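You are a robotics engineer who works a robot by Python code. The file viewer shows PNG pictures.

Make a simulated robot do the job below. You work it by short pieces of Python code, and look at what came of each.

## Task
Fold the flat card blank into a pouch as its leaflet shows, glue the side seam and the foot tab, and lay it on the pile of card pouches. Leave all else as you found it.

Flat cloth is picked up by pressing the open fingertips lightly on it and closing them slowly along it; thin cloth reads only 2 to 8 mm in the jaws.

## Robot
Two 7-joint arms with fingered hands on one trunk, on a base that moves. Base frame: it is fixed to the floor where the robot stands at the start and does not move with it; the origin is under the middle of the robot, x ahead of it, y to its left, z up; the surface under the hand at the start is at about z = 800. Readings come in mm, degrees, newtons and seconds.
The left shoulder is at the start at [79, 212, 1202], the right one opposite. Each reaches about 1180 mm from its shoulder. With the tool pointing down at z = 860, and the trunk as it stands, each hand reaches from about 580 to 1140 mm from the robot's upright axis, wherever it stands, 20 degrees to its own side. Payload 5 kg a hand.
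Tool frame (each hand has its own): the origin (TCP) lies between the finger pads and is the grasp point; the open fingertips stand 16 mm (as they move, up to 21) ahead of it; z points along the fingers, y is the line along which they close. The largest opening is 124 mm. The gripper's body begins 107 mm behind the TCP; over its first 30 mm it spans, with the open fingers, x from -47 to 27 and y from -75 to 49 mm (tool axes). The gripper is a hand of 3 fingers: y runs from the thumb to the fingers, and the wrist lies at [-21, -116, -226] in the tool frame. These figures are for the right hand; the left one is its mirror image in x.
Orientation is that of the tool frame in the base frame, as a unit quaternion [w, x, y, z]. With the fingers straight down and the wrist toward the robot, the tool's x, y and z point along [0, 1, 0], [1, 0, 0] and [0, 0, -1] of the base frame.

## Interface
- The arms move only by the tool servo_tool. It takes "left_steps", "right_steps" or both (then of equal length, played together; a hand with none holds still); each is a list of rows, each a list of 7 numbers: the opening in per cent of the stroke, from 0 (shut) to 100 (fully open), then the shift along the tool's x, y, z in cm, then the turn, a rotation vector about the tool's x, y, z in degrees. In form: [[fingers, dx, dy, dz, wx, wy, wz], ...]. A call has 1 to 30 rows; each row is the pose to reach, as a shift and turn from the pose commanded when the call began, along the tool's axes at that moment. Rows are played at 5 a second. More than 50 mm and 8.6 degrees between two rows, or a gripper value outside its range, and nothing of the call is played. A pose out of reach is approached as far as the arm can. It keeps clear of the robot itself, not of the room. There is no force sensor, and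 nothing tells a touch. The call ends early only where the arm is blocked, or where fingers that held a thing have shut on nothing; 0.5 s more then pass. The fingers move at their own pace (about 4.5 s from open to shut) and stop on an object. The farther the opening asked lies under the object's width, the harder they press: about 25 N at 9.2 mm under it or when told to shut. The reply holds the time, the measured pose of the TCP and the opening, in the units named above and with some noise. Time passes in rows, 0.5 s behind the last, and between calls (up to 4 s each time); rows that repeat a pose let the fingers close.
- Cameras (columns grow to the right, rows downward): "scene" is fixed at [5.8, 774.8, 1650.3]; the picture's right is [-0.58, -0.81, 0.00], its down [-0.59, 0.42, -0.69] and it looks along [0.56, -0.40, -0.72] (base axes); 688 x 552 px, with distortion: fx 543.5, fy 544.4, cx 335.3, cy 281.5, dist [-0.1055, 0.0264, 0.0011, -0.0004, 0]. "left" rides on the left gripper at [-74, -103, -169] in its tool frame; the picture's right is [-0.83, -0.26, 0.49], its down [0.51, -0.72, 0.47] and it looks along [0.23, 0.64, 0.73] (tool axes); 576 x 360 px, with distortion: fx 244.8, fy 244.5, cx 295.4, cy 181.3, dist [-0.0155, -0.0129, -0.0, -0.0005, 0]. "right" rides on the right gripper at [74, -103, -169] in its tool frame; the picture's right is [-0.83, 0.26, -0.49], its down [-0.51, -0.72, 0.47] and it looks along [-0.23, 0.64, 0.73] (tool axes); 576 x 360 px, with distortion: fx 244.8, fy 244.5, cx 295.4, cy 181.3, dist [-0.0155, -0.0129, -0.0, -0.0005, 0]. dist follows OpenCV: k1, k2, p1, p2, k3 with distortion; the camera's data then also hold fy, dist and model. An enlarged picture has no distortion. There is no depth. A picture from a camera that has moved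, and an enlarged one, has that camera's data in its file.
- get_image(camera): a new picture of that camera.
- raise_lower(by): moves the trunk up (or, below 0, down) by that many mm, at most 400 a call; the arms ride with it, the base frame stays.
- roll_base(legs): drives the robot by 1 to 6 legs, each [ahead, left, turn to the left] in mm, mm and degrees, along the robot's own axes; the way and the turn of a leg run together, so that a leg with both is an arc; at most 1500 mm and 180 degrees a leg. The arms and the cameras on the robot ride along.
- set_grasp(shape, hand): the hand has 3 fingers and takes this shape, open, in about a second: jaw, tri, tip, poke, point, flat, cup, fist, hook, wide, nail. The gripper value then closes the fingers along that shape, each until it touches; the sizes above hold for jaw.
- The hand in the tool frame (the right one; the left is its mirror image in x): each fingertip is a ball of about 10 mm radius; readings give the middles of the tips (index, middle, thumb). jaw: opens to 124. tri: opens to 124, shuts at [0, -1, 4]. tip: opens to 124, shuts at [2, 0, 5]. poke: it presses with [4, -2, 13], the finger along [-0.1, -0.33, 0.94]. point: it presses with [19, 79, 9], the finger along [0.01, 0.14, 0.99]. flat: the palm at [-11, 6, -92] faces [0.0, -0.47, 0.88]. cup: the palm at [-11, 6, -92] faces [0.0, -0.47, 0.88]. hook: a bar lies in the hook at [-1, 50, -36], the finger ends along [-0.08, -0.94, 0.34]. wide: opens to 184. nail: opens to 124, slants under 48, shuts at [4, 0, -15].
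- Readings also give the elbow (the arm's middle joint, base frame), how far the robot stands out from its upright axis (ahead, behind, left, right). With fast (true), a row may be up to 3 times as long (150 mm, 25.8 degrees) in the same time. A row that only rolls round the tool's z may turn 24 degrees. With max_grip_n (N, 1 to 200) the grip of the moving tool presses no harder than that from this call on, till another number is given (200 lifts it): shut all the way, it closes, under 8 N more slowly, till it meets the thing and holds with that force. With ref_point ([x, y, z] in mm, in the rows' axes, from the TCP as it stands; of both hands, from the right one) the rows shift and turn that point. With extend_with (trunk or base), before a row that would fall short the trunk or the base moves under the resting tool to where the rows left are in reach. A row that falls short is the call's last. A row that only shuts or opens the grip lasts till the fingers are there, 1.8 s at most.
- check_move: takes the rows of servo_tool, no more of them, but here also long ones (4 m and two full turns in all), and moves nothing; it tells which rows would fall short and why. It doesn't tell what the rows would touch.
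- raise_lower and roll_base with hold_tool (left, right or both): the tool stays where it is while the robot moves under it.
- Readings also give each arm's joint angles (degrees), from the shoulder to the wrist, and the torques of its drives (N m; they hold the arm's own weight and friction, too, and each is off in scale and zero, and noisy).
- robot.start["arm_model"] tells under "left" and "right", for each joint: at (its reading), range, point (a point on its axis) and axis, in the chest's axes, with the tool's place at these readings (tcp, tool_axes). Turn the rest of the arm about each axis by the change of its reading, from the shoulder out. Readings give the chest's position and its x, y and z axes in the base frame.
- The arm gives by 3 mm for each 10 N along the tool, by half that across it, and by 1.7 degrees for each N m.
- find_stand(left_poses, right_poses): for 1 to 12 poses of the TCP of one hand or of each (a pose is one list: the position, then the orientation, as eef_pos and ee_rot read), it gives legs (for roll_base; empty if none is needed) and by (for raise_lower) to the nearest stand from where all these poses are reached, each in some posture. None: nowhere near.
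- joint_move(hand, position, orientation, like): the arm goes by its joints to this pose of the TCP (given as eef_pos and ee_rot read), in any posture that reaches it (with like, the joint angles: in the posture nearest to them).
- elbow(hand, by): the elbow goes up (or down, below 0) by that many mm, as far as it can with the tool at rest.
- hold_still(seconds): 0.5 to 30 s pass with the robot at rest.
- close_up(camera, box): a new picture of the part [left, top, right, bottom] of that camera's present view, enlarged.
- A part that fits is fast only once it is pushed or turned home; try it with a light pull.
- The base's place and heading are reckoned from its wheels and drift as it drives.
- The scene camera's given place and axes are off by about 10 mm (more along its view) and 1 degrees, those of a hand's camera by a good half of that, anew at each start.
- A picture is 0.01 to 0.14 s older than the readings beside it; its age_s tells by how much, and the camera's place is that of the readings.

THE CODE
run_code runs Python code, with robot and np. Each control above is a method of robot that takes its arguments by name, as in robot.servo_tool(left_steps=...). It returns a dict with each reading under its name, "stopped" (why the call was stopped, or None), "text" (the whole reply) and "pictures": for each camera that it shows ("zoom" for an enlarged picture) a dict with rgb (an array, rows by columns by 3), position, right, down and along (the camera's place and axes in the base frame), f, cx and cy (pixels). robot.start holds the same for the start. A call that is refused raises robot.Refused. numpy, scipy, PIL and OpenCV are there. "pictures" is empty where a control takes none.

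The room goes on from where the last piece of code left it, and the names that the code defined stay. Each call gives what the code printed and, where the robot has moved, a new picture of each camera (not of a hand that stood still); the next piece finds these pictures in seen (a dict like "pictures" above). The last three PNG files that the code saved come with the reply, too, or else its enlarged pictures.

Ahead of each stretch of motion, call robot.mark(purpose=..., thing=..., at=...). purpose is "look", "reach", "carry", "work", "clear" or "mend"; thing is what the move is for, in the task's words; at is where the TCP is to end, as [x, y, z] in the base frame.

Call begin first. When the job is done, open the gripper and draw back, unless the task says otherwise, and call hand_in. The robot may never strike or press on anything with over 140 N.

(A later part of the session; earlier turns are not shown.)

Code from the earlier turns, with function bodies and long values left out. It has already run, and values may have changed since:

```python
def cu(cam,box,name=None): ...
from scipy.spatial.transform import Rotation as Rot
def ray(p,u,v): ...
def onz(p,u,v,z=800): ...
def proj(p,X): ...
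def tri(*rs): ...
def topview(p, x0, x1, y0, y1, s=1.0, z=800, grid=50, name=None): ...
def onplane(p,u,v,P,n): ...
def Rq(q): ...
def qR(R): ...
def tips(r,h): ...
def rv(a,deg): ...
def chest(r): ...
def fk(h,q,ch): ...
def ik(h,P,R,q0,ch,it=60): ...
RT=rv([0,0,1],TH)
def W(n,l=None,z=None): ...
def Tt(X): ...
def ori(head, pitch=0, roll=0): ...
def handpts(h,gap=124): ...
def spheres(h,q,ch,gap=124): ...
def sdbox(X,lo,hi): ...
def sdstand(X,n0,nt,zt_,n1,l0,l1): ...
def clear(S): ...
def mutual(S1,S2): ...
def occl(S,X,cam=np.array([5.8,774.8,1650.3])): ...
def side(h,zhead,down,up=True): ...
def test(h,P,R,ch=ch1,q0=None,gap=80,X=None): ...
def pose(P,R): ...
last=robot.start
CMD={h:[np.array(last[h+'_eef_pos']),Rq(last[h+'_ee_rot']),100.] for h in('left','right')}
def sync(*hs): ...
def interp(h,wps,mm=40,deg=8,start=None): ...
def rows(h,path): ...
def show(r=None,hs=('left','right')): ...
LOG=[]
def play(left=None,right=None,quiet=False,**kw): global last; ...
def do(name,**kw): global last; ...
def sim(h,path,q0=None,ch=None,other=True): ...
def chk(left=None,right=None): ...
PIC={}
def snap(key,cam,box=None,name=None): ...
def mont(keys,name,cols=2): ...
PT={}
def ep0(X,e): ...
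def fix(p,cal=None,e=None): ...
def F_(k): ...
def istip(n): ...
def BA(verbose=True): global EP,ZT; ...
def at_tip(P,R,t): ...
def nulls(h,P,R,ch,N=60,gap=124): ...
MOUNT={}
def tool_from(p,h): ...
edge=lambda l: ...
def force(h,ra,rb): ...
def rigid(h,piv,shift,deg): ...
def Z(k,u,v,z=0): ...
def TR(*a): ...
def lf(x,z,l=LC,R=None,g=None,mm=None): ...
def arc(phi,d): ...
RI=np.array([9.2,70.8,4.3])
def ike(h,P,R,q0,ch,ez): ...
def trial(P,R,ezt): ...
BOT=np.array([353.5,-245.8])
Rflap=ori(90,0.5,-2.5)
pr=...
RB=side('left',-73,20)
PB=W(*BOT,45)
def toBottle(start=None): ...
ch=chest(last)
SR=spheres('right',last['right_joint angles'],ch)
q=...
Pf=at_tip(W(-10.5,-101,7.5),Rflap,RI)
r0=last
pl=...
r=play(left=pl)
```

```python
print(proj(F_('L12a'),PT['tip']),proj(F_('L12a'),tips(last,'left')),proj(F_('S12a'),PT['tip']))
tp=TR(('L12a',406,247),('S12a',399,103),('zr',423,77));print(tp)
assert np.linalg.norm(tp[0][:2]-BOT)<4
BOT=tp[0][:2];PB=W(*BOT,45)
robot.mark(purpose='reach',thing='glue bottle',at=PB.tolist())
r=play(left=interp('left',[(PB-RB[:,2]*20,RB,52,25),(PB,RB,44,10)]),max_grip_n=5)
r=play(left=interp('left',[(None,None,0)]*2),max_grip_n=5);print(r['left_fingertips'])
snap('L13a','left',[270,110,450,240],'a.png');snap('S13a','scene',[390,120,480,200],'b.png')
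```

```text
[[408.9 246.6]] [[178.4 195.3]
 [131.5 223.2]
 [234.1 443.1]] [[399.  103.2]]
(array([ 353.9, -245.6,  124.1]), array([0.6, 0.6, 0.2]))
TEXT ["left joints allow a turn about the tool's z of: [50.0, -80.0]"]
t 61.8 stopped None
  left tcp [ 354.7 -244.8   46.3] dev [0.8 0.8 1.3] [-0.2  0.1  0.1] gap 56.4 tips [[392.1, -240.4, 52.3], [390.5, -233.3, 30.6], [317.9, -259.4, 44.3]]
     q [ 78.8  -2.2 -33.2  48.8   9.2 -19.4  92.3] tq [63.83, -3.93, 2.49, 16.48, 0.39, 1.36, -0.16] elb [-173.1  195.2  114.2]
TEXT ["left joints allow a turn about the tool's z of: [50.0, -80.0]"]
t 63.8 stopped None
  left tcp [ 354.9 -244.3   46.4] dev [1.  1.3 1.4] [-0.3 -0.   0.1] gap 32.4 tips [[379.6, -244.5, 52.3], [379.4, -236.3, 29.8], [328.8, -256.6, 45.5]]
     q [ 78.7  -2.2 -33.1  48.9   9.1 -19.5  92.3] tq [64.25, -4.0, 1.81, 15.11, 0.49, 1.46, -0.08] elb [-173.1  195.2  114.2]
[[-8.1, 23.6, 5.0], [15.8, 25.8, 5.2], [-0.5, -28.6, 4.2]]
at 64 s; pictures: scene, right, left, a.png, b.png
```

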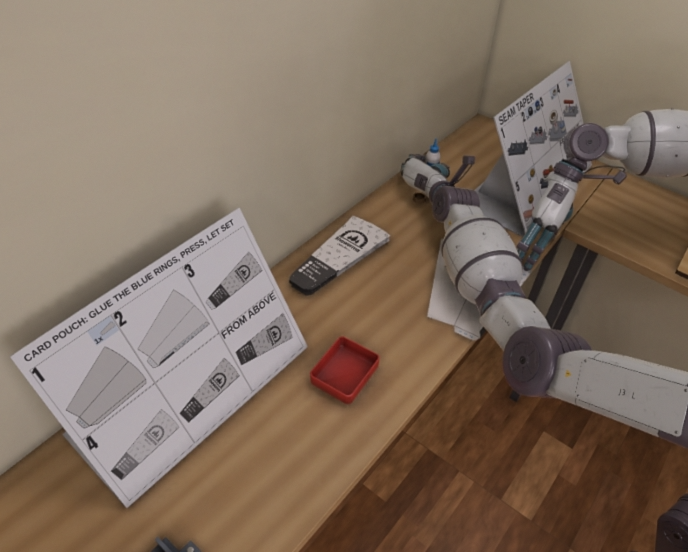

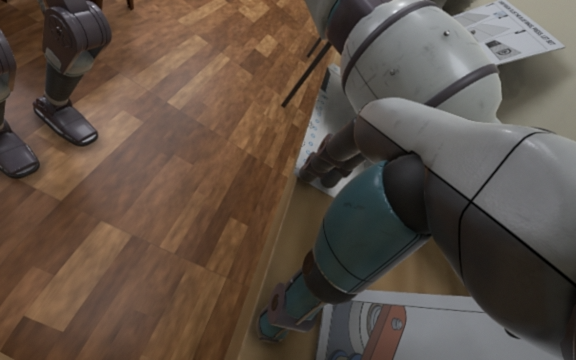

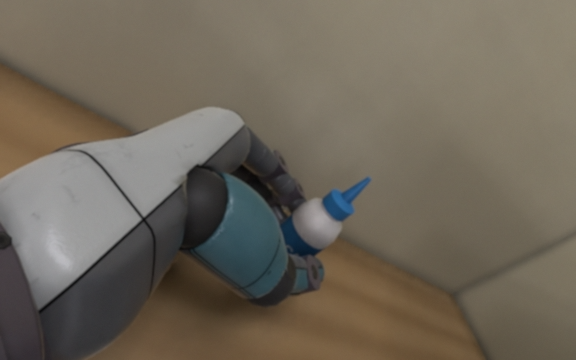

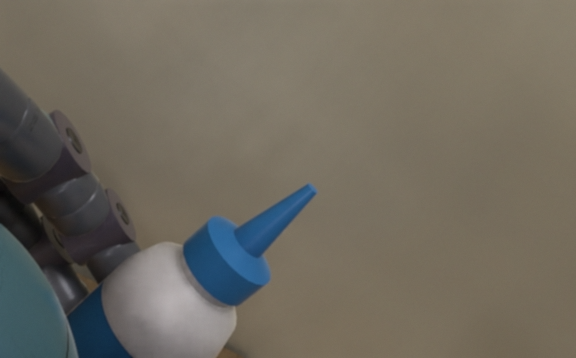

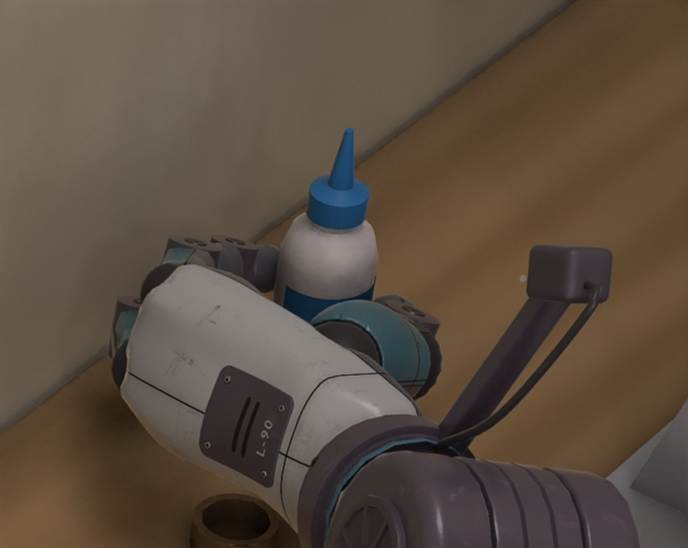

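```python
for r in LOG[-3:]: show(r,['right']);print(r['right_fingertips'],r['chest position'],r['robot x, y, heading'])
snap('R13a','right',[250,110,370,210],'a.png');snap('S13b','scene',[410,230,560,350],'b.png');snap('R13b','right',[230,260,360,360],'c.png')
print(TR(('L13a',312,189),('S13a',349,129)))
```

```text
t 60.5 stopped None
  right tcp [  -1.  -170.5   15.3] dev [0.5 1.3 3.7] [ 0.7 -0.2  0. ] gap 119.3 tips [[-10.0, -99.6, 12.0], [13.4, -97.9, 12.5], [-0.7, -243.1, 11.9]]
     q [103.5  47.9 -86.3  92.  113.6 -62.5 -70.6] tq [27.55, 6.97, 15.79, -0.48, -0.13, -0.34, -0.14] elb [-381.3 -488.2  308.9]
[[9.2, 70.8, 4.3], [-14.2, 72.5, 5.0], [-0.1, -72.7, 1.9]] [-191.0, -0.0, 1212.7] [-253.2, -0.3, -0.2]
t 61.8 stopped None
  right tcp [  -1.  -170.6   15.3] dev [0.5 1.3 3.7] [ 0.7 -0.2  0. ] gap 119.3 tips [[-10.0, -99.7, 12.0], [15.1, -98.6, 12.1], [-0.7, -243.2, 11.9]]
     q [103.5  47.9 -86.4  92.  113.6 -62.5 -70.6] tq [28.47, 5.95, 16.73, -0.01, -0.37, -0.44, -0.18] elb [-381.3 -488.2  308.9]
[[9.2, 70.8, 4.3], [-15.9, 71.9, 5.4], [-0.1, -72.7, 1.9]] [-190.8, 0.2, 1212.7] [-253.2, -0.3, -0.2]
t 63.8 stopped None
  right tcp [  -1.  -170.3   14.9] dev [0.5 1.6 3.3] [ 0.6 -0.2  0. ] gap 115.3 tips [[-9.4, -101.0, 11.5], [15.1, -99.3, 13.3], [-0.8, -242.9, 11.6]]
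     q [103.5  47.8 -86.4  92.  113.5 -62.5 -70.5] tq [29.04, 6.64, 16.4, -0.98, -0.28, -0.4, -0.1] elb [-381.3 -488.2  308.9]
[[8.6, 69.2, 4.3], [-16.0, 70.9, 3.7], [-0.1, -72.7, 1.9]] [-190.8, 0.4, 1212.7] [-253.2, -0.2, -0.2]
(array([ 352.7, -246.6,  124.4]), array([0.1, 0.1]))
at 67 s; pictures: a.png, b.png, c.png
```

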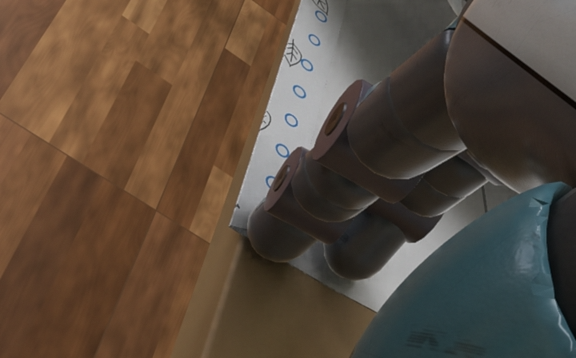

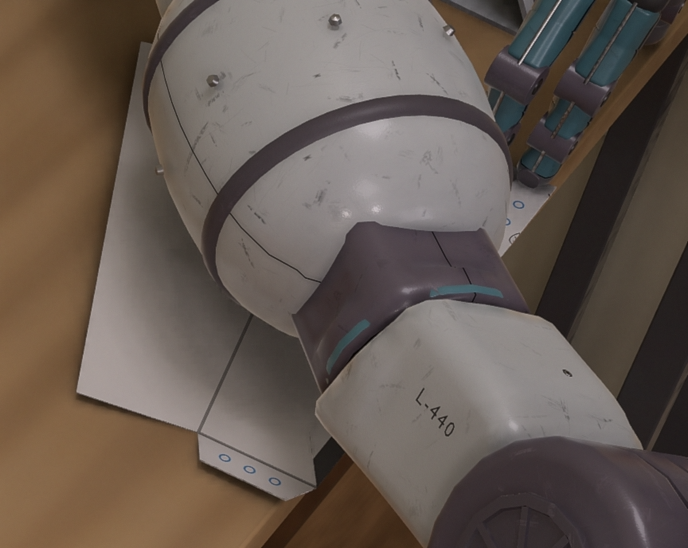

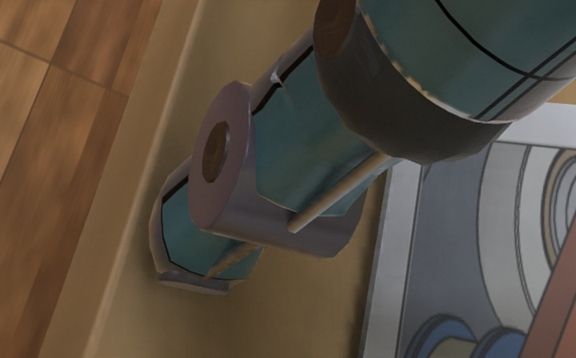

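```python
print('F',Z('S13b',316,488),'I',Z('S13b',199,432),'C',Z('S13b',556,188),Z('R13a',229,225),'ring1',Z('S13b',518,205,1))
from scipy import ndimage as ndi
def rings(k,z=1,amin=6,amax=45):
    p=F_(k);im=p['rgb'].astype(float);b=(im[...,2]-im[...,0])/(im.sum(2)/3+20)
    m=ndi.binary_fill_holes(ndi.binary_closing(b>0.07));lab,n=ndi.label(m);out=[]
    for i in range(1,n+1):
        v,u=np.nonzero(lab==i);X=onz(p,u.mean(),v.mean(),800+z);s=np.linalg.norm(X-p['position'])/p['f'];a=len(u)*s*s
        if amin<a<amax and max(np.ptp(u),np.ptp(v))*s<9: out.append(np.r_[Tt(X)[:2],a])
    return np.array(sorted(out,key=lambda o:o[1]))
print(rings('S13b'));snap('S14','scene',[410,230,560,350],'a.png');print(rings('S14'));print(rings('S10a'))
```

```text
F [-29.9 135.1   0. ] I [ 26.4 142.7   0. ] C [ -20.8 -111.4    0. ] [ -19.5 -109.1    0. ] ring1 [-12.6 -86.5   1. ]
[[  34.4 -150.4   27.6]
 [ -12.5  -87.    21.8]
 [  -2.4  146.7   15.3]
 [   9.5  148.4   15.3]]
[[  34.6 -150.4   26.7]
 [ -12.4  -87.1   22.9]
 [  -2.4  146.7   15.5]
 [   9.4  148.4   15.5]]
[[  35.4 -151.5   12.4]
 [ -10.9  -56.7   21.7]
 [ -10.8  -41.6   21.8]
 [ -10.9  -26.6   21.6]
 [ -10.7  -11.4   22.6]
 [ -10.7    3.7   22.7]
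 [ -10.6   18.8   22.4]
 [ -10.4   33.9   21.6]
 [ -10.6   49.    24.6]
 [ -10.6   64.2   24.2]
 [  43.9   67.2   21.4]
 [ -10.5   79.1   25. ]
 [ -10.5   94.3   25. ]
 [  -3.1  145.    16.3]
 [   8.9  146.2   16.2]
 [  20.7  147.5   15.4]]
at 69 s; pictures: a.png
```

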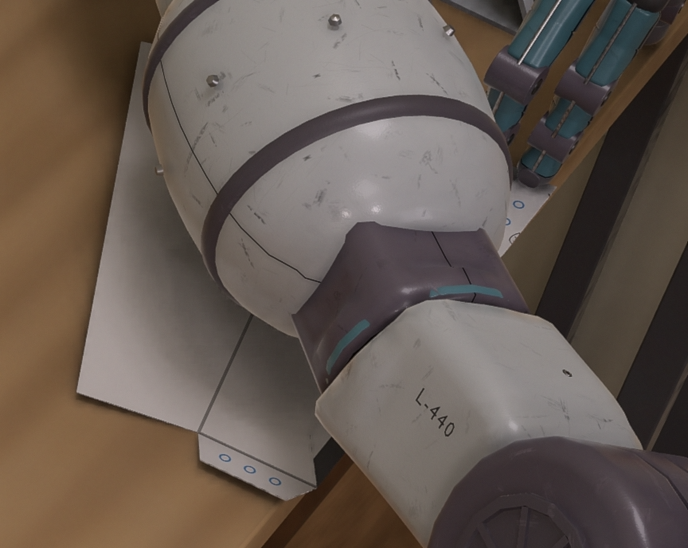

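```python
Rm=Rq(last['left_ee_rot']);NT=Rm.T@(W(352.7,-246.6,124.4)-np.array(last['left_eef_pos']));NA=Rm.T@[0,0,1.];print(NT,NA.round(3).tolist())
def glueR(tl,tn,zh):
    a=np.array([-np.tan(np.radians(tn)),-np.tan(np.radians(tl)),-1]);a/=np.linalg.norm(a)
    b=np.array([np.cos(np.radians(zh)),np.sin(np.radians(zh)),0]);b-=a*(a@b);b/=np.linalg.norm(b)
    bt=np.array([0,0,1.])-NA*NA[2];bt/=np.linalg.norm(bt)
    return RT@np.array([a,b,np.cross(a,b)]).T@np.array([NA,bt,np.cross(NA,bt)])
def botS(P,R): return np.array([np.r_[P+R@(NT-NA*d),r] for d,r in[(8,3),(20,5),(32,12),(52,18),(70,18),(90,18),(110,20)]])
ch=chest(last);SR=spheres('right',last['right_joint angles'],ch)
for tl,tn,zh_,l in[(10,20,0,94),(10,20,15,94),(10,20,-15,94),(10,20,0,-56),(10,20,0,-86),(20,15,0,-71),(25,10,0,-86),(30,10,0,-86),(25,15,-10,-86),(10,20,0,147)]:
    R=glueR(tl,tn,zh_);X=W(-14,l,4);P=at_tip(X,R,NT);q,e1,e2=ik('left',P,R,[40,30,-50,125,-30,-60,-10],ch,200);S=spheres('left',q,ch,33);B=botS(P,R)
    print((tl,tn,zh_,l),q,round(e1),'table',clear(S)['table'],'mut',mutual(S,SR),mutual(B,SR),'occl',occl(S,X),occl(B[2:],X),'cam',Tt(P+R@MOUNT['left'][0]))
```

```text
[-74.   -2.8 -24.8] [-0.941, -0.001, -0.337]
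(10, 20, 0, 94) [ 35.1  45.2 -41.6 128.4 -53.4 -30.8   4.3] 0 table 53 mut 134 165 occl -8 9 cam [-158.2  192.6  -13.5]
(10, 20, 15, 94) [ 40.   38.7 -47.7 129.7 -46.7 -52.2 -11.6] 0 table 61 mut 119 165 occl 5 9 cam [-179.1  153.5    1.1]
(10, 20, -15, 94) [ 21.   31.3 -16.5 123.7 -74.3   7.2  23.4] 0 table 43 mut 147 165 occl -5 9 cam [-128.5  222.8  -29.6]
(10, 20, 0, -56) [ 45.7  27.9 -52.4 120.5 -48.8 -37.8  -9.7] 0 table 53 mut 1 16 occl -3 11 cam [-158.2   42.6  -13.5]
(10, 20, 0, -86) [ 47.2  24.5 -53.9 118.3 -49.  -38.9 -11. ] 0 table 53 mut -18 -10 occl -2 11 cam [-158.2   12.6  -13.5]
(20, 15, 0, -71) [ 40.1  24.  -49.5 116.3 -75.2 -33.5  13.3] 0 table 44 mut 4 12 occl -6 6 cam [-157.5   18.3  -43.5]
(25, 10, 0, -86) [ 39.5  21.5 -50.8 112.2 -92.4 -36.9  27.7] 0 table 41 mut 3 2 occl -7 3 cam [-155.7   -6.5  -62.5]
(30, 10, 0, -86) [ 38.5  20.8 -50.2 110.8 -99.  -39.   36.8] 0 table 36 mut 7 2 occl 0 1 cam [-155.5  -13.1  -70. ]
(25, 15, -10, -86) [  37.2   23.   -45.1  112.2 -104.   -24.9   46. ] 0 table 31 mut 2 1 occl 0 5 cam [-140.2   15.   -64.6]
(10, 20, 0, 147) [ 29.5  51.  -35.9 129.6 -58.7 -28.   13.5] 0 table 53 mut 184 218 occl -11 9 cam [-158.2  245.6  -13.5]
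at 69 s; pictures: none, as the robot has not moved
```

```python
RG=glueR(10,24,15)
def nz(n,l,z,R=None,g=None,mm=None):
    R=RG if R is None else R;w=(at_tip(W(n,l,z),R,NT),R,g);return w+(mm,) if mm else w
def between(R1,R2,t): return R1@Rot.from_rotvec(Rot.from_matrix(R1.T@R2).as_rotvec()*t).as_matrix()
Rmid=ori(-8,70)
wpsG=[(PB+[0,0,24],RB,0,12),(PB-RB[:,2]*130+[0,0,40],RB,0,35),(W(190,50,170),between(RB,Rmid,.4)),(W(20,135,125),Rmid),nz(-19,95,25)]
pl=interp('left',wpsG,mm=40,deg=8)
q=last['left_joint angles']
for P,R,g in pl:
    q,e1,e2=ik('left',P,R,q,ch);S=spheres('left',q,ch,33);print(q,round(e1),Tt(P+R@NT),round((R@NA)[2],2),{k:v for k,v in clear(np.vstack([S,botS(P,R)])).items() if v<50},mutual(S,SR))
chk(left=pl)
```

```text
[ 78.9  -1.9 -33.2  50.4   9.3 -21.   92.2] 0 [ 351.8 -248.3  135. ] 1.0 {'table': 6, 'wall': 33, 'taper': 30, 'ring': 38} 53
[ 79.1  -1.6 -33.1  51.7   9.6 -22.4  92.2] 0 [ 351.8 -248.3  147. ] 1.0 {'table': 18, 'wall': 33, 'taper': 30} 58
[ 76.7   2.  -33.1  59.6  11.5 -26.5  91.7] 0 [ 342.8 -219.1  162.1] 1.0 {'table': 34, 'wall': 42, 'taper': 30, 'ring': 41} 81
[ 74.9   5.4 -32.9  66.4  13.4 -29.9  91.3] 0 [ 333.9 -189.9  177.2] 1.0 {'table': 49, 'taper': 41, 'ring': 37} 107
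[ 73.3   8.6 -32.5  72.3  15.4 -32.9  91. ] 0 [ 325.  -160.7  192.3] 1.0 {} 135
[ 72.   11.8 -31.8  77.6  17.4 -35.6  90.7] 0 [ 316.1 -131.4  207.5] 1.0 {} 161
[ 68.8  14.5 -31.2  85.1  11.9 -39.1  91.1] 0 [ 289.9 -107.5  213.5] 0.99 {} 165
[ 65.9  17.2 -30.7  92.    7.3 -42.2  90.9] 0 [264.  -83.7 218.8] 0.98 {} 174
[ 63.2  19.9 -30.2  98.3   3.2 -44.8  90.2] 0 [238.3 -59.8 223.4] 0.96 {} 182
[ 60.5  22.7 -29.8 104.1  -0.7 -47.   89.2] 0 [213.  -35.9 227.3] 0.92 {} 182
[ 57.8  25.6 -29.2 109.5  -4.4 -48.9  88.1] 0 [188.  -11.8 230.5] 0.88 {} 185
[ 55.   28.6 -28.5 114.5  -8.  -50.3  86.9] 0 [163.4  12.5 233.1] 0.83 {} 193
[ 51.7  29.5 -29.2 118.2 -15.9 -51.1  85.7] 0 [135.6  18.  220.5] 0.76 {} 184
[ 48.2  30.3 -30.  121.3 -24.  -51.7  84.5] 0 [108.5  24.  206.9] 0.67 {} 179
[ 44.7  31.1 -30.9 124.  -32.4 -51.9  83.4] 0 [ 82.2  30.6 192.7] 0.57 {} 178
[ 41.1  32.  -31.8 126.2 -41.2 -51.8  82.6] 0 [ 56.8  38.  177.8] 0.47 {} 181
[ 37.5  32.9 -32.7 127.9 -50.2 -51.7  82.1] 0 [ 32.2  46.1 162.4] 0.35 {} 187
[ 33.9  34.  -33.7 129.2 -59.7 -51.6  82.1] 0 [  8.5  55.2 146.7] 0.23 {} 196
[ 30.4  35.2 -34.7 129.9 -69.3 -51.9  82.5] 0 [-14.3  65.1 130.8] 0.11 {} 208
[ 31.3  36.4 -35.8 130.3 -67.5 -51.   74.7] 0 [-15.2  62.3 118.4] -0.01 {} 205
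[ 32.3  37.6 -37.  130.6 -65.4 -50.3  66.6] 0 [-16.   60.7 106.1] -0.13 {} 198
[ 33.5  38.7 -38.3 131.  -62.8 -49.9  58.2] 0 [-16.7  60.5  94.1] -0.26 {} 191
[ 34.9  39.7 -39.7 131.4 -59.9 -49.9  49.6] 0 [-17.3  61.5  82.4] -0.37 {} 185
[ 36.4  40.6 -41.4 131.8 -56.8 -50.1  40.8] 0 [-17.7  63.6  71.4] -0.48 {} 178
[ 38.1  41.4 -43.1 132.2 -53.5 -50.7  31.9] 0 [-18.1  66.9  61.1] -0.59 {} 167
[ 39.9  41.9 -45.  132.5 -50.1 -51.7  22.9] 0 [-18.4  71.1  51.7] -0.68 {} 157
[ 41.8  42.4 -46.9 132.7 -46.8 -53.1  14. ] 0 [-18.7  76.2  43.3] -0.75 {'table': 48} 148
[ 43.7  42.6 -48.9 132.9 -43.6 -54.8   5.2] 0 [-18.8  82.   35.9] -0.82 {'table': 41} 140
[ 45.6  42.6 -50.8 132.9 -40.6 -56.8  -3.4] 0 [-18.9  88.3  29.8] -0.87 {'table': 35} 133
[ 47.5  42.4 -52.7 132.9 -37.9 -59.1 -11.9] 0 [-19.  95.  25.] -0.9 {'table': 31} 127
every row is in reach
left fingertips at the last pose, as now bent (base frame): [[423.0, 106.0, 889.0], [425.0, 107.0, 913.0], [397.0, 152.0, 894.0]]
at 71 s; pictures: scene
```

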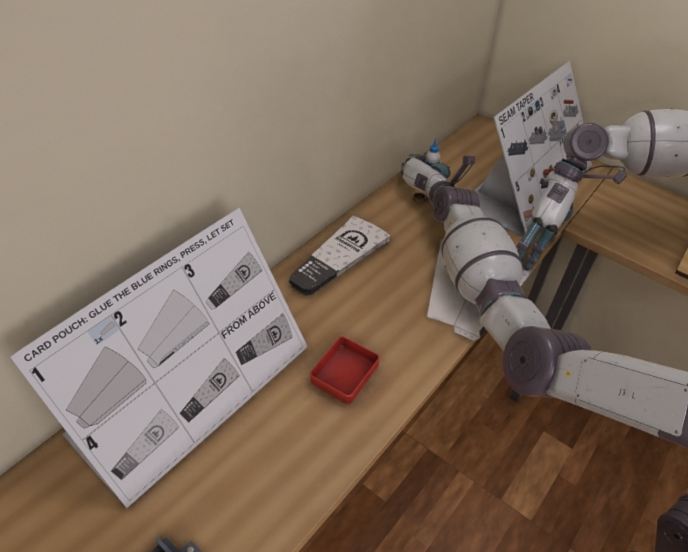

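```python
def nozzle_px(k):
    p=F_(k);P=np.array(p['read']['left_eef_pos']);R=Rq(p['read']['left_ee_rot']);a,b=proj(p,[P+R@NT,P+R@(NT-NA*15)]);d=(a-b)/np.linalg.norm(a-b)
    im=p['rgb'].astype(float);m=ndi.binary_opening((im[...,2]-im[...,0])/(im.sum(2)/3+20)>0.4,iterations=2);lab,n=ndi.label(m)
    v,u=np.nonzero(m);i=np.argmin((u-b[0])**2+(v-b[1])**2);v,u=np.nonzero(lab==lab[v[i],u[i]]);s=u*d[0]+v*d[1]
    pxmm=p['f']/np.linalg.norm(P+R@NT-p['position']);sel=s>s.max()-1.0*pxmm
    return np.array([u[sel].mean(),v[sel].mean()]),a
print(nozzle_px('L13a'))
robot.mark(purpose='carry',thing='glue bottle',at=pl[-1][0].tolist())
play(left=pl[:6]);snap('L14','left',[270,110,450,240]);uv,_=nozzle_px('L14');print(uv)
assert np.linalg.norm(uv-[312,189])<40
play(left=pl[6:]);show(hs=['right']);print(last['left_fingertips'])
snap('L15','left',[270,110,450,240],'a.png');snap('S15','scene',[445,270,545,350],'b.png');snap('R15','right',[270,60,366,156],'c.png')
print(nozzle_px('L15'),nozzle_px('S15'),nozzle_px('R15'));print(rings('S15'))
```

```text
(array([311.4, 188.8]), array([311.4, 189. ]))
TEXT ["left joints allow a turn about the tool's z of: [120.0, -140.0]"]
t 72.6 stopped None
  left tcp [ 316.4 -128.7  129.3] dev [-1.8 -0.  -0.2] [-0.  0.  0.] gap 31.6 tips [[341.1, -129.0, 135.2], [340.9, -120.7, 112.7], [290.0, -141.1, 128.3]]
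     q [ 72.   12.1 -32.2  78.1  17.1 -35.7  91.6] tq [60.89, 1.4, 5.06, 15.31, 0.27, 1.47, -0.05] elb [-186.2  324.1   73.2]
[310.6 188.2]
TEXT ["left joints allow a turn about the tool's z of: [180.0, -210.0]"]
t 77.9 stopped None
  left tcp [ 12.6 104.1  96.1] dev [ 0.9 -0.3 -0.1] [-0.1  0.2 -0.4] gap 32.5 tips [[22.7, 81.9, 88.9], [25.5, 81.7, 112.7], [7.6, 132.5, 94.1]]
     q [ 53.7  45.6 -59.7 132.9 -38.2 -62.1  -6.5] tq [30.31, 8.91, 6.34, 12.81, -0.88, 0.46, 0.05] elb [-304.5  597.4   81.1]
t 77.9 stopped None
  right tcp [  -1.1 -170.5   15.8] dev [0.4 1.4 4.2] [ 0.7 -0.1 -0.2] gap 121.9 tips [[-8.4, -109.5, 9.4], [14.0, -98.3, 13.1], [-1.1, -243.1, 12.4]]
     q [103.5  47.8 -86.3  91.9 113.8 -62.7 -70.5] tq [27.77, 6.92, 15.35, -0.39, -0.4, -0.41, -0.22] elb [-380.1 -491.6  305.1]
[[-8.1, 23.6, 5.0], [15.8, 25.8, 5.2], [-0.1, -28.8, 2.4]]
(array([306.1, 188.4]), array([318.9, 201.9])) (array([301.5, 306.2]), array([290.9, 306.4])) (array([360.3,  38.1]), array([357.4,  45.7]))
[[-15.2 -25.6   8.3]
 [-15.4 -11.8  21.2]
 [-16.1   3.2  21.5]
 [-16.7  18.4  21.5]
 [-22.4  60.    7.4]
 [ 34.5  60.   18.1]
 [-18.9  64.3  13.3]
 [-19.4  78.6  24. ]
 [-20.1  93.8  24.5]
 [-15.1 144.7  15.5]
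 [ -3.1 146.5  16.2]
 [  8.6 148.2  15.8]]
at 78 s; pictures: scene, right, left, a.png, b.png, c.png
```

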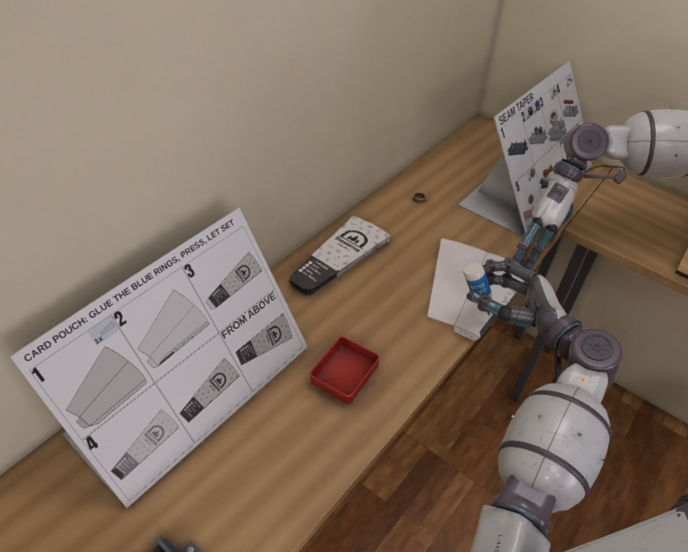

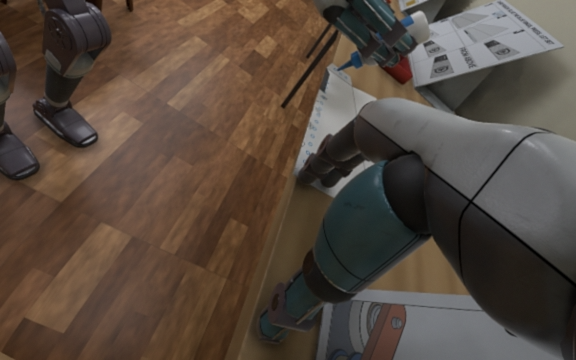

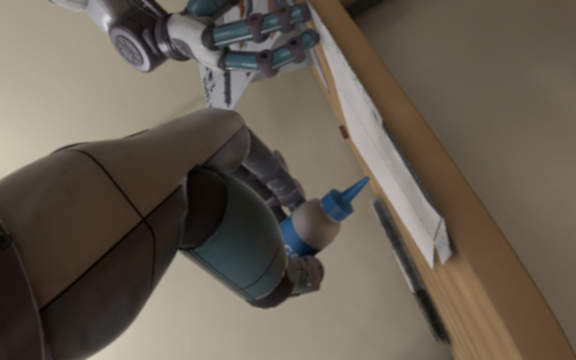

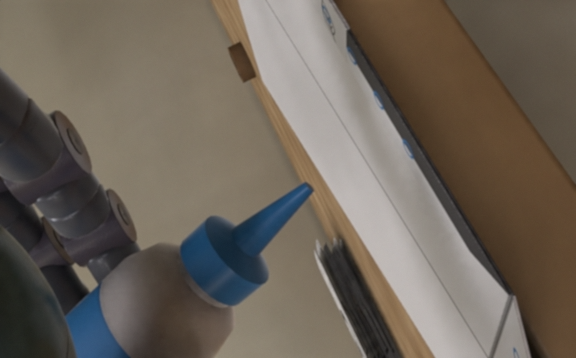

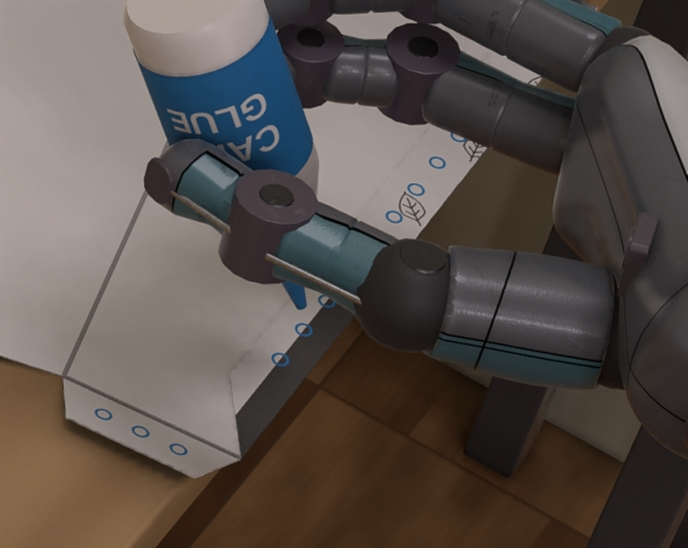

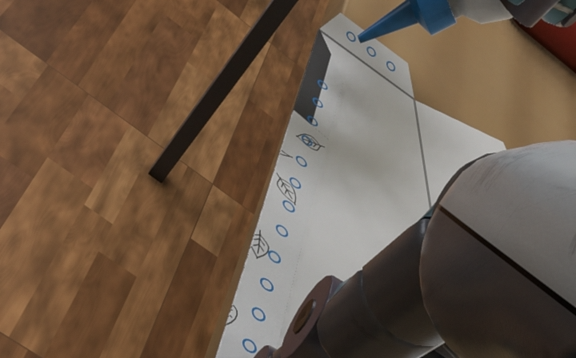

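```python
snap('R16','right',[270,130,366,200],'a.png');snap('S16','scene',[500,230,560,290],'b.png');snap('L16','left',[260,0,356,60],'c.png')
print(last['right_fingertips'],[ (r['clock'],r['right_fingertips'][0],r['right_finger_gap']) for r in LOG[-6:]])
print(TR(('L15',307.5,187.5),('S15',302,308),('R15',358.5,39)),TR(('S15',302,308),('R15',358.5,39)))
```

```text
[[7.9, 60.8, 7.3], [-14.6, 72.1, 4.9], [-0.1, -72.7, 1.9]] [(55.5, [9.2, 70.8, 4.3], 122.2), (60.5, [9.2, 70.8, 4.3], 119.3), (61.8, [9.2, 70.8, 4.3], 119.3), (63.8, [8.6, 69.2, 4.3], 115.3), (72.6, [8.6, 62.2, 6.3], 121.8), (77.9, [7.9, 60.8, 7.3], 121.9)]
(array([-20.9,  92.6,  26.6]), array([1.6, 1.4, 1.8])) (array([-20.7,  94.6,  27.2]), array([1., 1.]))
at 78 s; pictures: a.png, b.png, c.png
```

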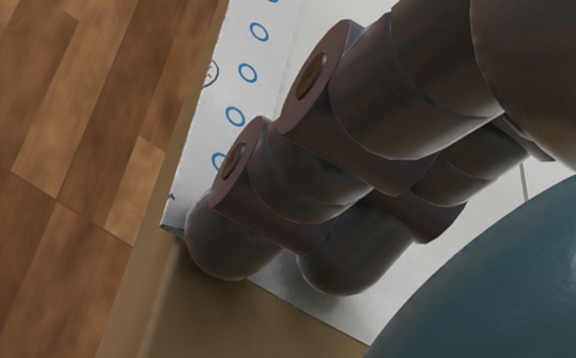

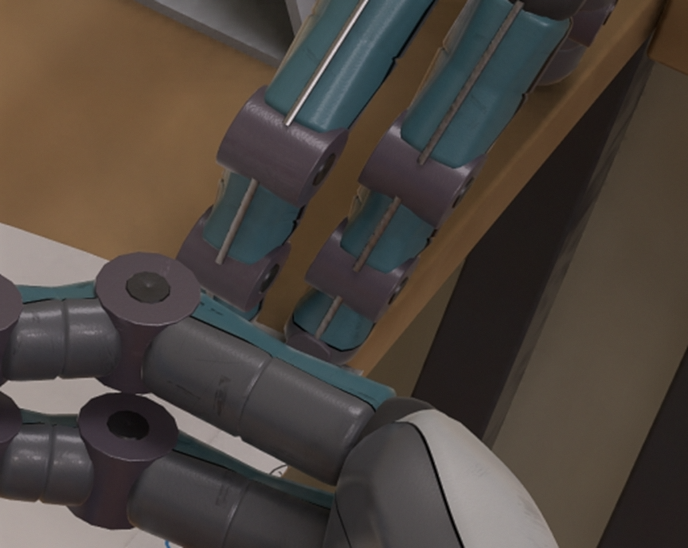

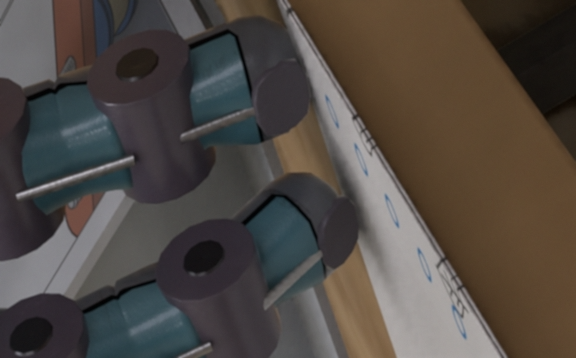

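```python
NT0=NT.copy();NT=CMD['left'][1].T@(W(-20.7,94.4,27)-CMD['left'][0]);print(NT)
pl=interp('left',[nz(-20.3,94.6,5,mm=6)])
robot.mark(purpose='work',thing='glue on the side seam',at=pl[-1][0].tolist())
play(left=pl)
def views(tag,name,sz=40):
    X=CMD['left'][0]+CMD['left'][1]@NT;ks=[]
    for cam,w,h_ in[('scene',sz*1.25,sz),('right',sz*1.6,sz),('left',sz*2.4,sz*1.5)]:
        k=[k for k in PIC if PIC[k]['cam']==cam and PIC[k].get('dist') is not None]
        p=fix(snap('full'+cam,cam)) if cam!='scene' or not k else F_(k[-1])
        u,v=proj(p,X)[0];u=np.clip(u,w/2,p['rgb'].shape[1]-w/2);v=np.clip(v,h_/2,p['rgb'].shape[0]-h_/2)
        snap(tag+cam[0],cam,[float(u-w/2),float(v-h_/2),float(u+w/2),float(v+h_/2)]);ks.append(tag+cam[0])
    if name: mont(ks,name,3)
views('g0','a.png')
hold=lambda n:interp('left',[(None,)]*n)
r=play(left=hold(3),max_grip_n=10);views('g1','b.png')
r=play(left=hold(1),max_grip_n=5);views('g2','c.png');show(hs=['right'])
```

```text
[-72.2  -2.6 -26.8]
TEXT ["left joints allow a turn about the tool's z of: [180.0, -210.0]"]
t 79.3 stopped None
  left tcp [ 12.6 105.5  74.8] dev [0.6 0.9 0.6] [-0.3  0.2 -0.4] gap 32.5 tips [[22.7, 83.2, 67.7], [25.5, 83.2, 91.5], [7.7, 133.9, 72.7]]
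     q [ 51.9  45.4 -59.9 131.  -40.8 -60.4  -4.5] tq [29.52, 8.82, 5.93, 12.85, -0.8, 0.35, -0.03] elb [-315.7  595.7   75. ]
TEXT ["left joints allow a turn about the tool's z of: [180.0, -210.0]"]
t 80.1 stopped None
  left tcp [ 12.8 105.5  74.9] dev [0.8 0.9 0.7] [-0.3  0.2 -0.4] gap 31.0 tips [[22.7, 83.2, 67.1], [25.7, 83.1, 91.6], [9.7, 134.6, 71.4]]
     q [ 52.   45.4 -59.9 131.  -40.8 -60.4  -4.5] tq [28.58, 9.05, 6.21, 13.45, -0.87, 0.48, 0.01] elb [-314.2  599.7   76.5]
TEXT ["left joints allow a turn about the tool's z of: [180.0, -210.0]"]
t 80.8 stopped None
  left tcp [ 12.8 105.7  74.9] dev [0.7 1.1 0.7] [-0.3  0.2 -0.4] gap 33.1 tips [[22.9, 82.6, 68.7], [25.6, 83.4, 91.6], [8.1, 134.3, 71.3]]
     q [ 52.   45.4 -59.9 131.  -40.8 -60.5  -4.5] tq [28.54, 9.57, 5.97, 12.93, -0.93, 0.5, 0.02] elb [-314.2  599.7   76.5]
t 80.8 stopped None
  right tcp [  -1.  -172.1   15.2] dev [ 0.4 -0.3  3.6] [ 0.6 -0.  -0.1] gap 119.7 tips [[-8.1, -110.1, 9.5], [16.0, -100.6, 13.6], [-0.9, -244.8, 11.9]]
     q [103.6  47.9 -86.3  91.9 113.7 -62.7 -70.5] tq [27.65, 5.69, 15.38, -0.27, 0.21, -0.34, -0.19] elb [-380.3 -490.4  304.3]
at 81 s; pictures: scene, left
```

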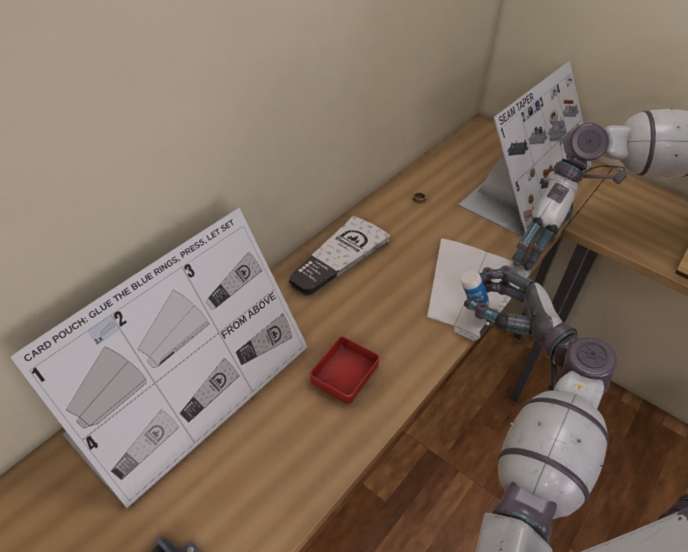

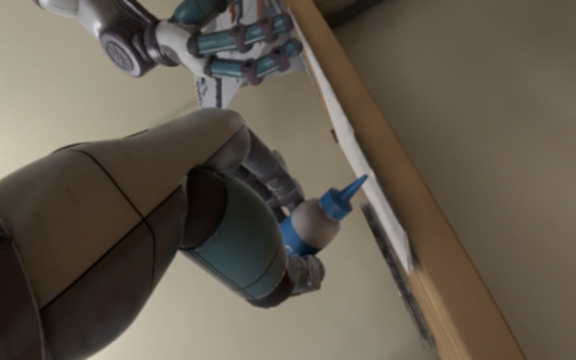

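View /workdir/runs/start0/b.png

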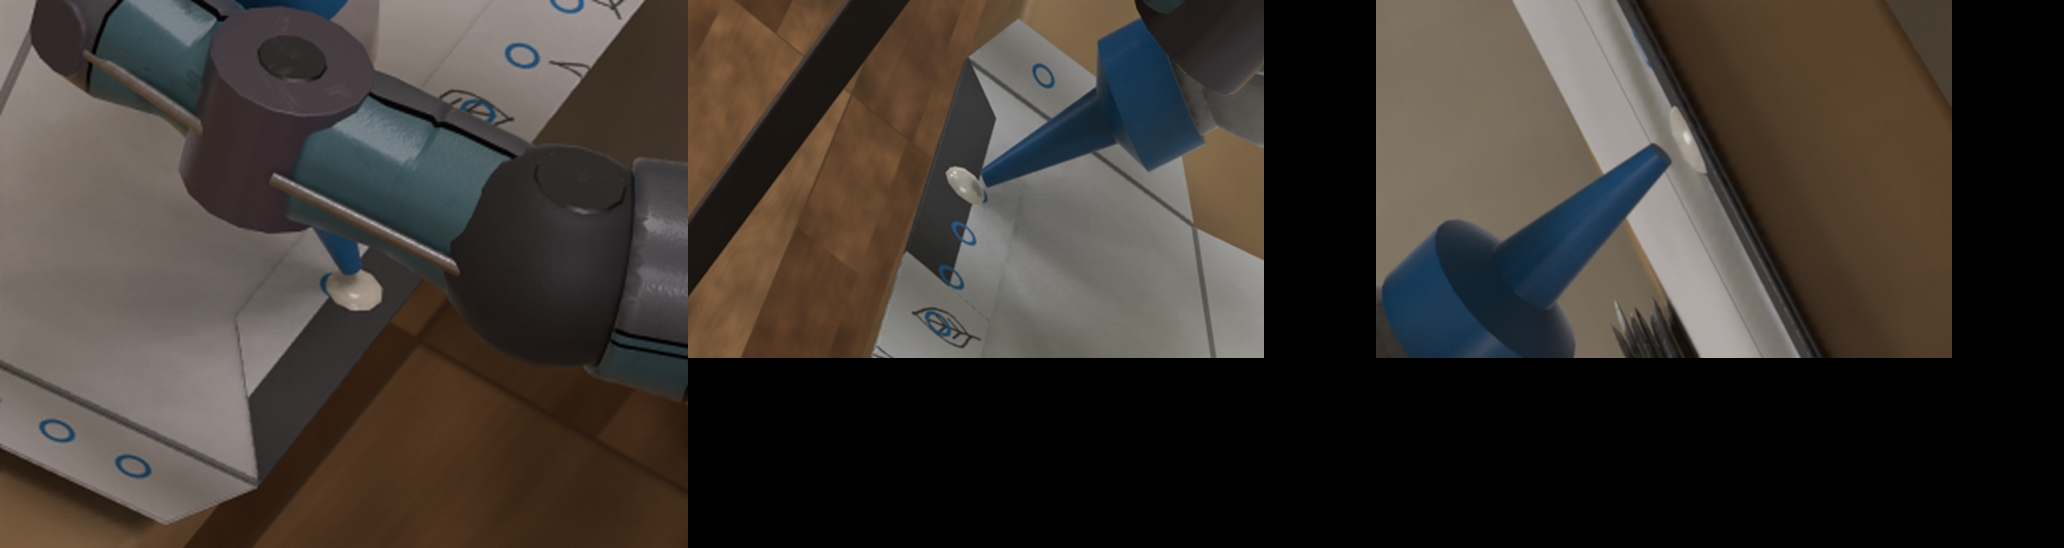

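View /workdir/runs/start0/c.png

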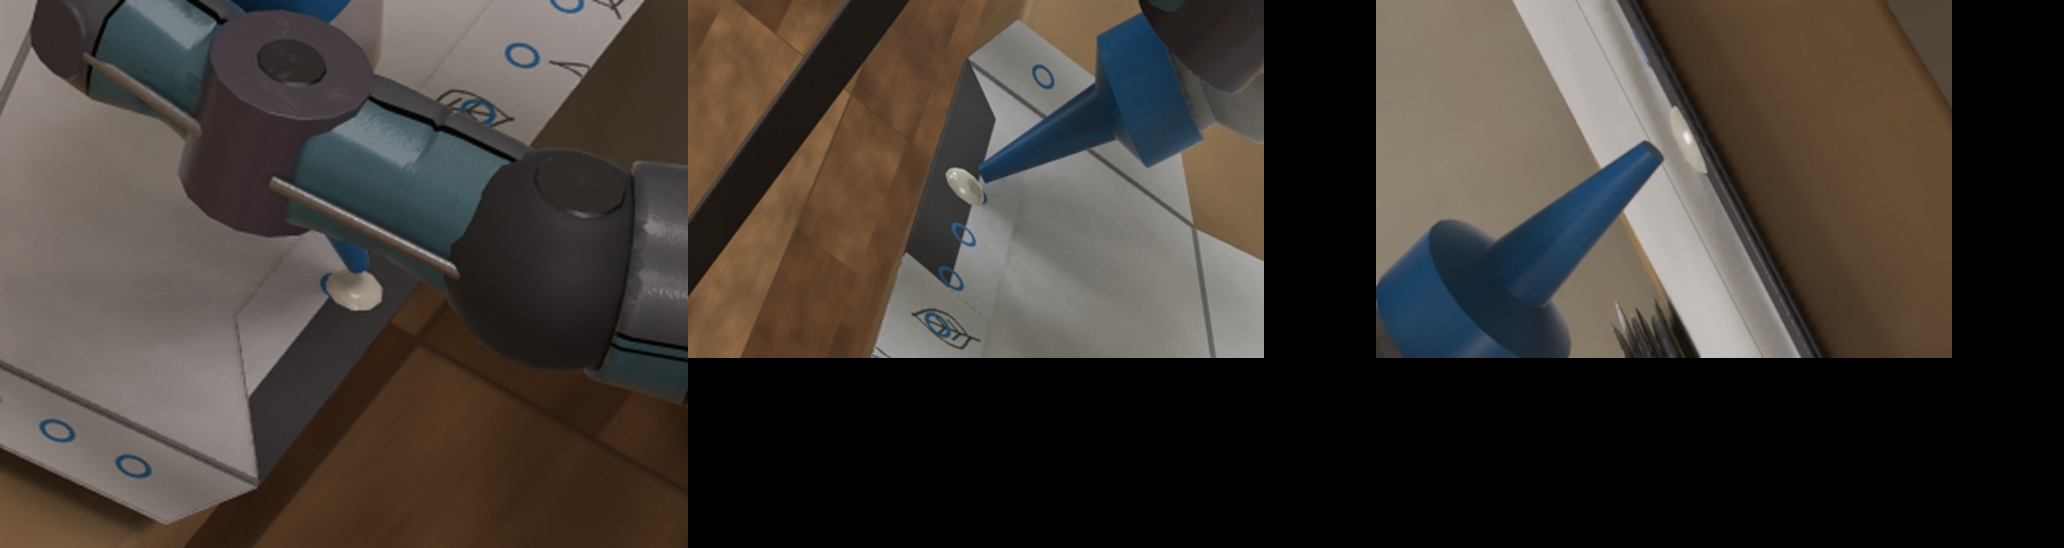

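View /workdir/runs/start0/a.png

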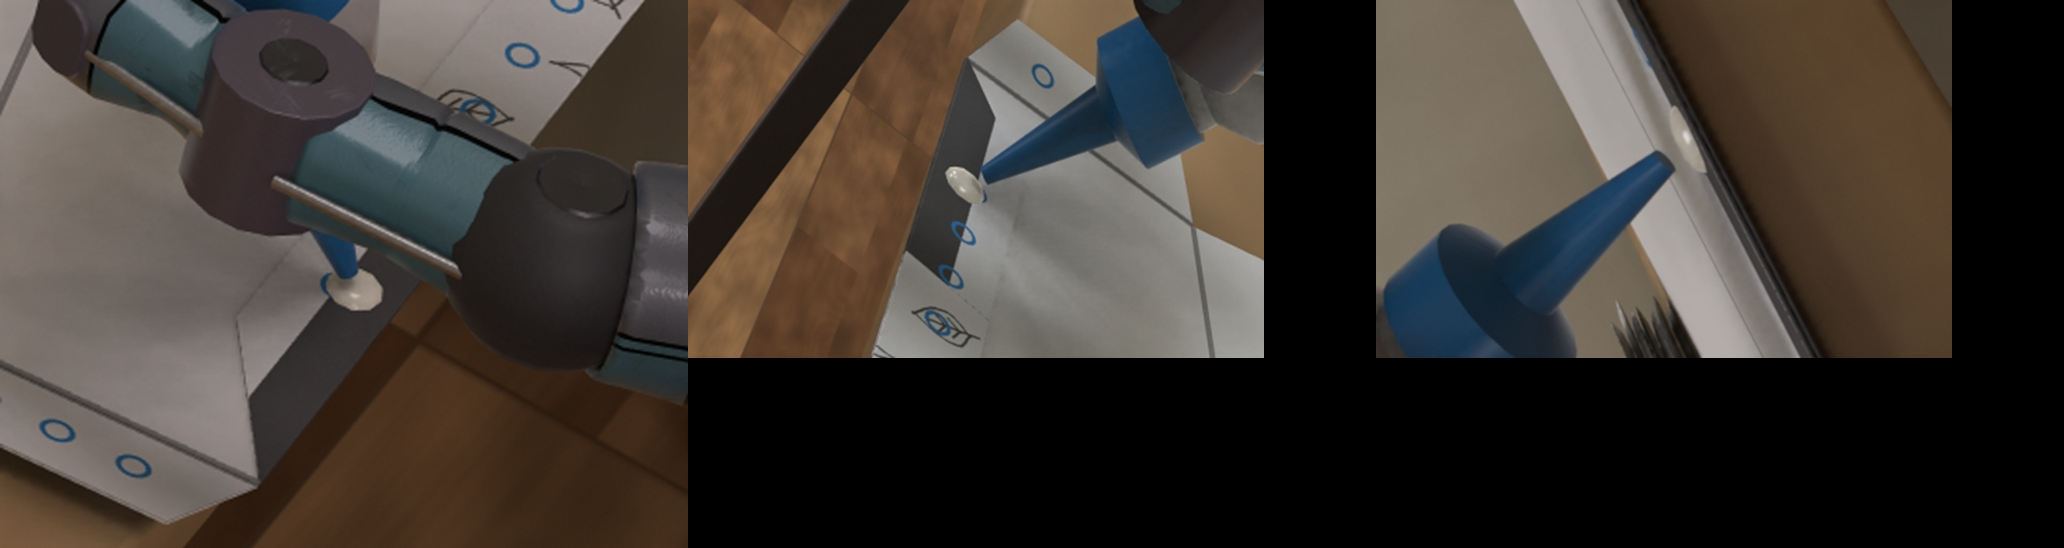

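```python
t0=TR(('g0s',349,276),('g0r',298,178));t2=TR(('g2s',361,270),('g2r',294,171));bl=TR(('g0s',356,291),('g0r',277,186));print(t0,t2,bl)
NT=CMD['left'][1].T@(W(t2[0])-CMD['left'][0])
ax=(RG@NA)@RT;print(ax.round(2).tolist())
r13=np.array([-20.2,94.4,1.6]);dv=np.array([0.68,-15.1,0])
ringpos=lambda i:r13+dv*(13-i)
def dab(X,R,lo=4.5,hi=15,dwell=1):
    a=(R@NA)@RT;return [nz(*(X-a*hi),R=R)]+[nz(*(X-a*lo),R=R)]*(1+dwell)+[nz(*(X-a*hi),R=R)]
w=[nz(*(t2[0]-ax*10))]
for i in(12,11,10): w+=dab(ringpos(i),RG)
pl=interp('left',w)
robot.mark(purpose='work',thing='glue on the side seam',at=pl[-1][0].tolist())
play(left=pl);show(hs=['right']);views('g3',None,56)
mont(['g3s'],'a.png',1);mont(['g3r'],'b.png',1);mont(['g3l'],'c.png',1)
```

```text
(array([-20.2,  95. ,   6. ]), array([1.3, 1.3])) (array([-21.6,  93.9,   7.2]), array([1.1, 1.1])) (array([-22. ,  94.2,   2.9]), array([1., 1.]))
[-0.4, -0.16, -0.9]
TEXT ["left joints allow a turn about the tool's z of: [180.0, -200.0]"]
t 84.0 stopped None
  left tcp [22.3 62.9 82.5] dev [0.9 0.6 0.4] [-0.3  0.2 -0.4] gap 31.3 tips [[32.5, 39.8, 76.3], [35.5, 41.7, 98.9], [19.8, 91.5, 79.0]]
     q [ 55.2  39.7 -61.1 128.4 -39.  -62.4  -8.1] tq [32.01, 5.97, 6.64, 13.35, -0.9, 0.45, 0.08] elb [-290.7  550.1   58.4]
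t 84.0 stopped None
  right tcp [  -1.  -172.4   15.1] dev [ 0.5 -0.6  3.5] [ 0.6 -0.  -0.1] gap 116.8 tips [[-8.1, -110.4, 9.4], [15.5, -99.9, 11.7], [-0.9, -245.1, 11.8]]
     q [103.6  47.9 -86.3  91.9 113.7 -62.7 -70.5] tq [28.34, 4.8, 15.07, 0.57, -0.08, -0.22, -0.24] elb [-380.3 -490.4  304.3]
at 85 s; pictures: scene, right, left, a.png, b.png, c.png
```

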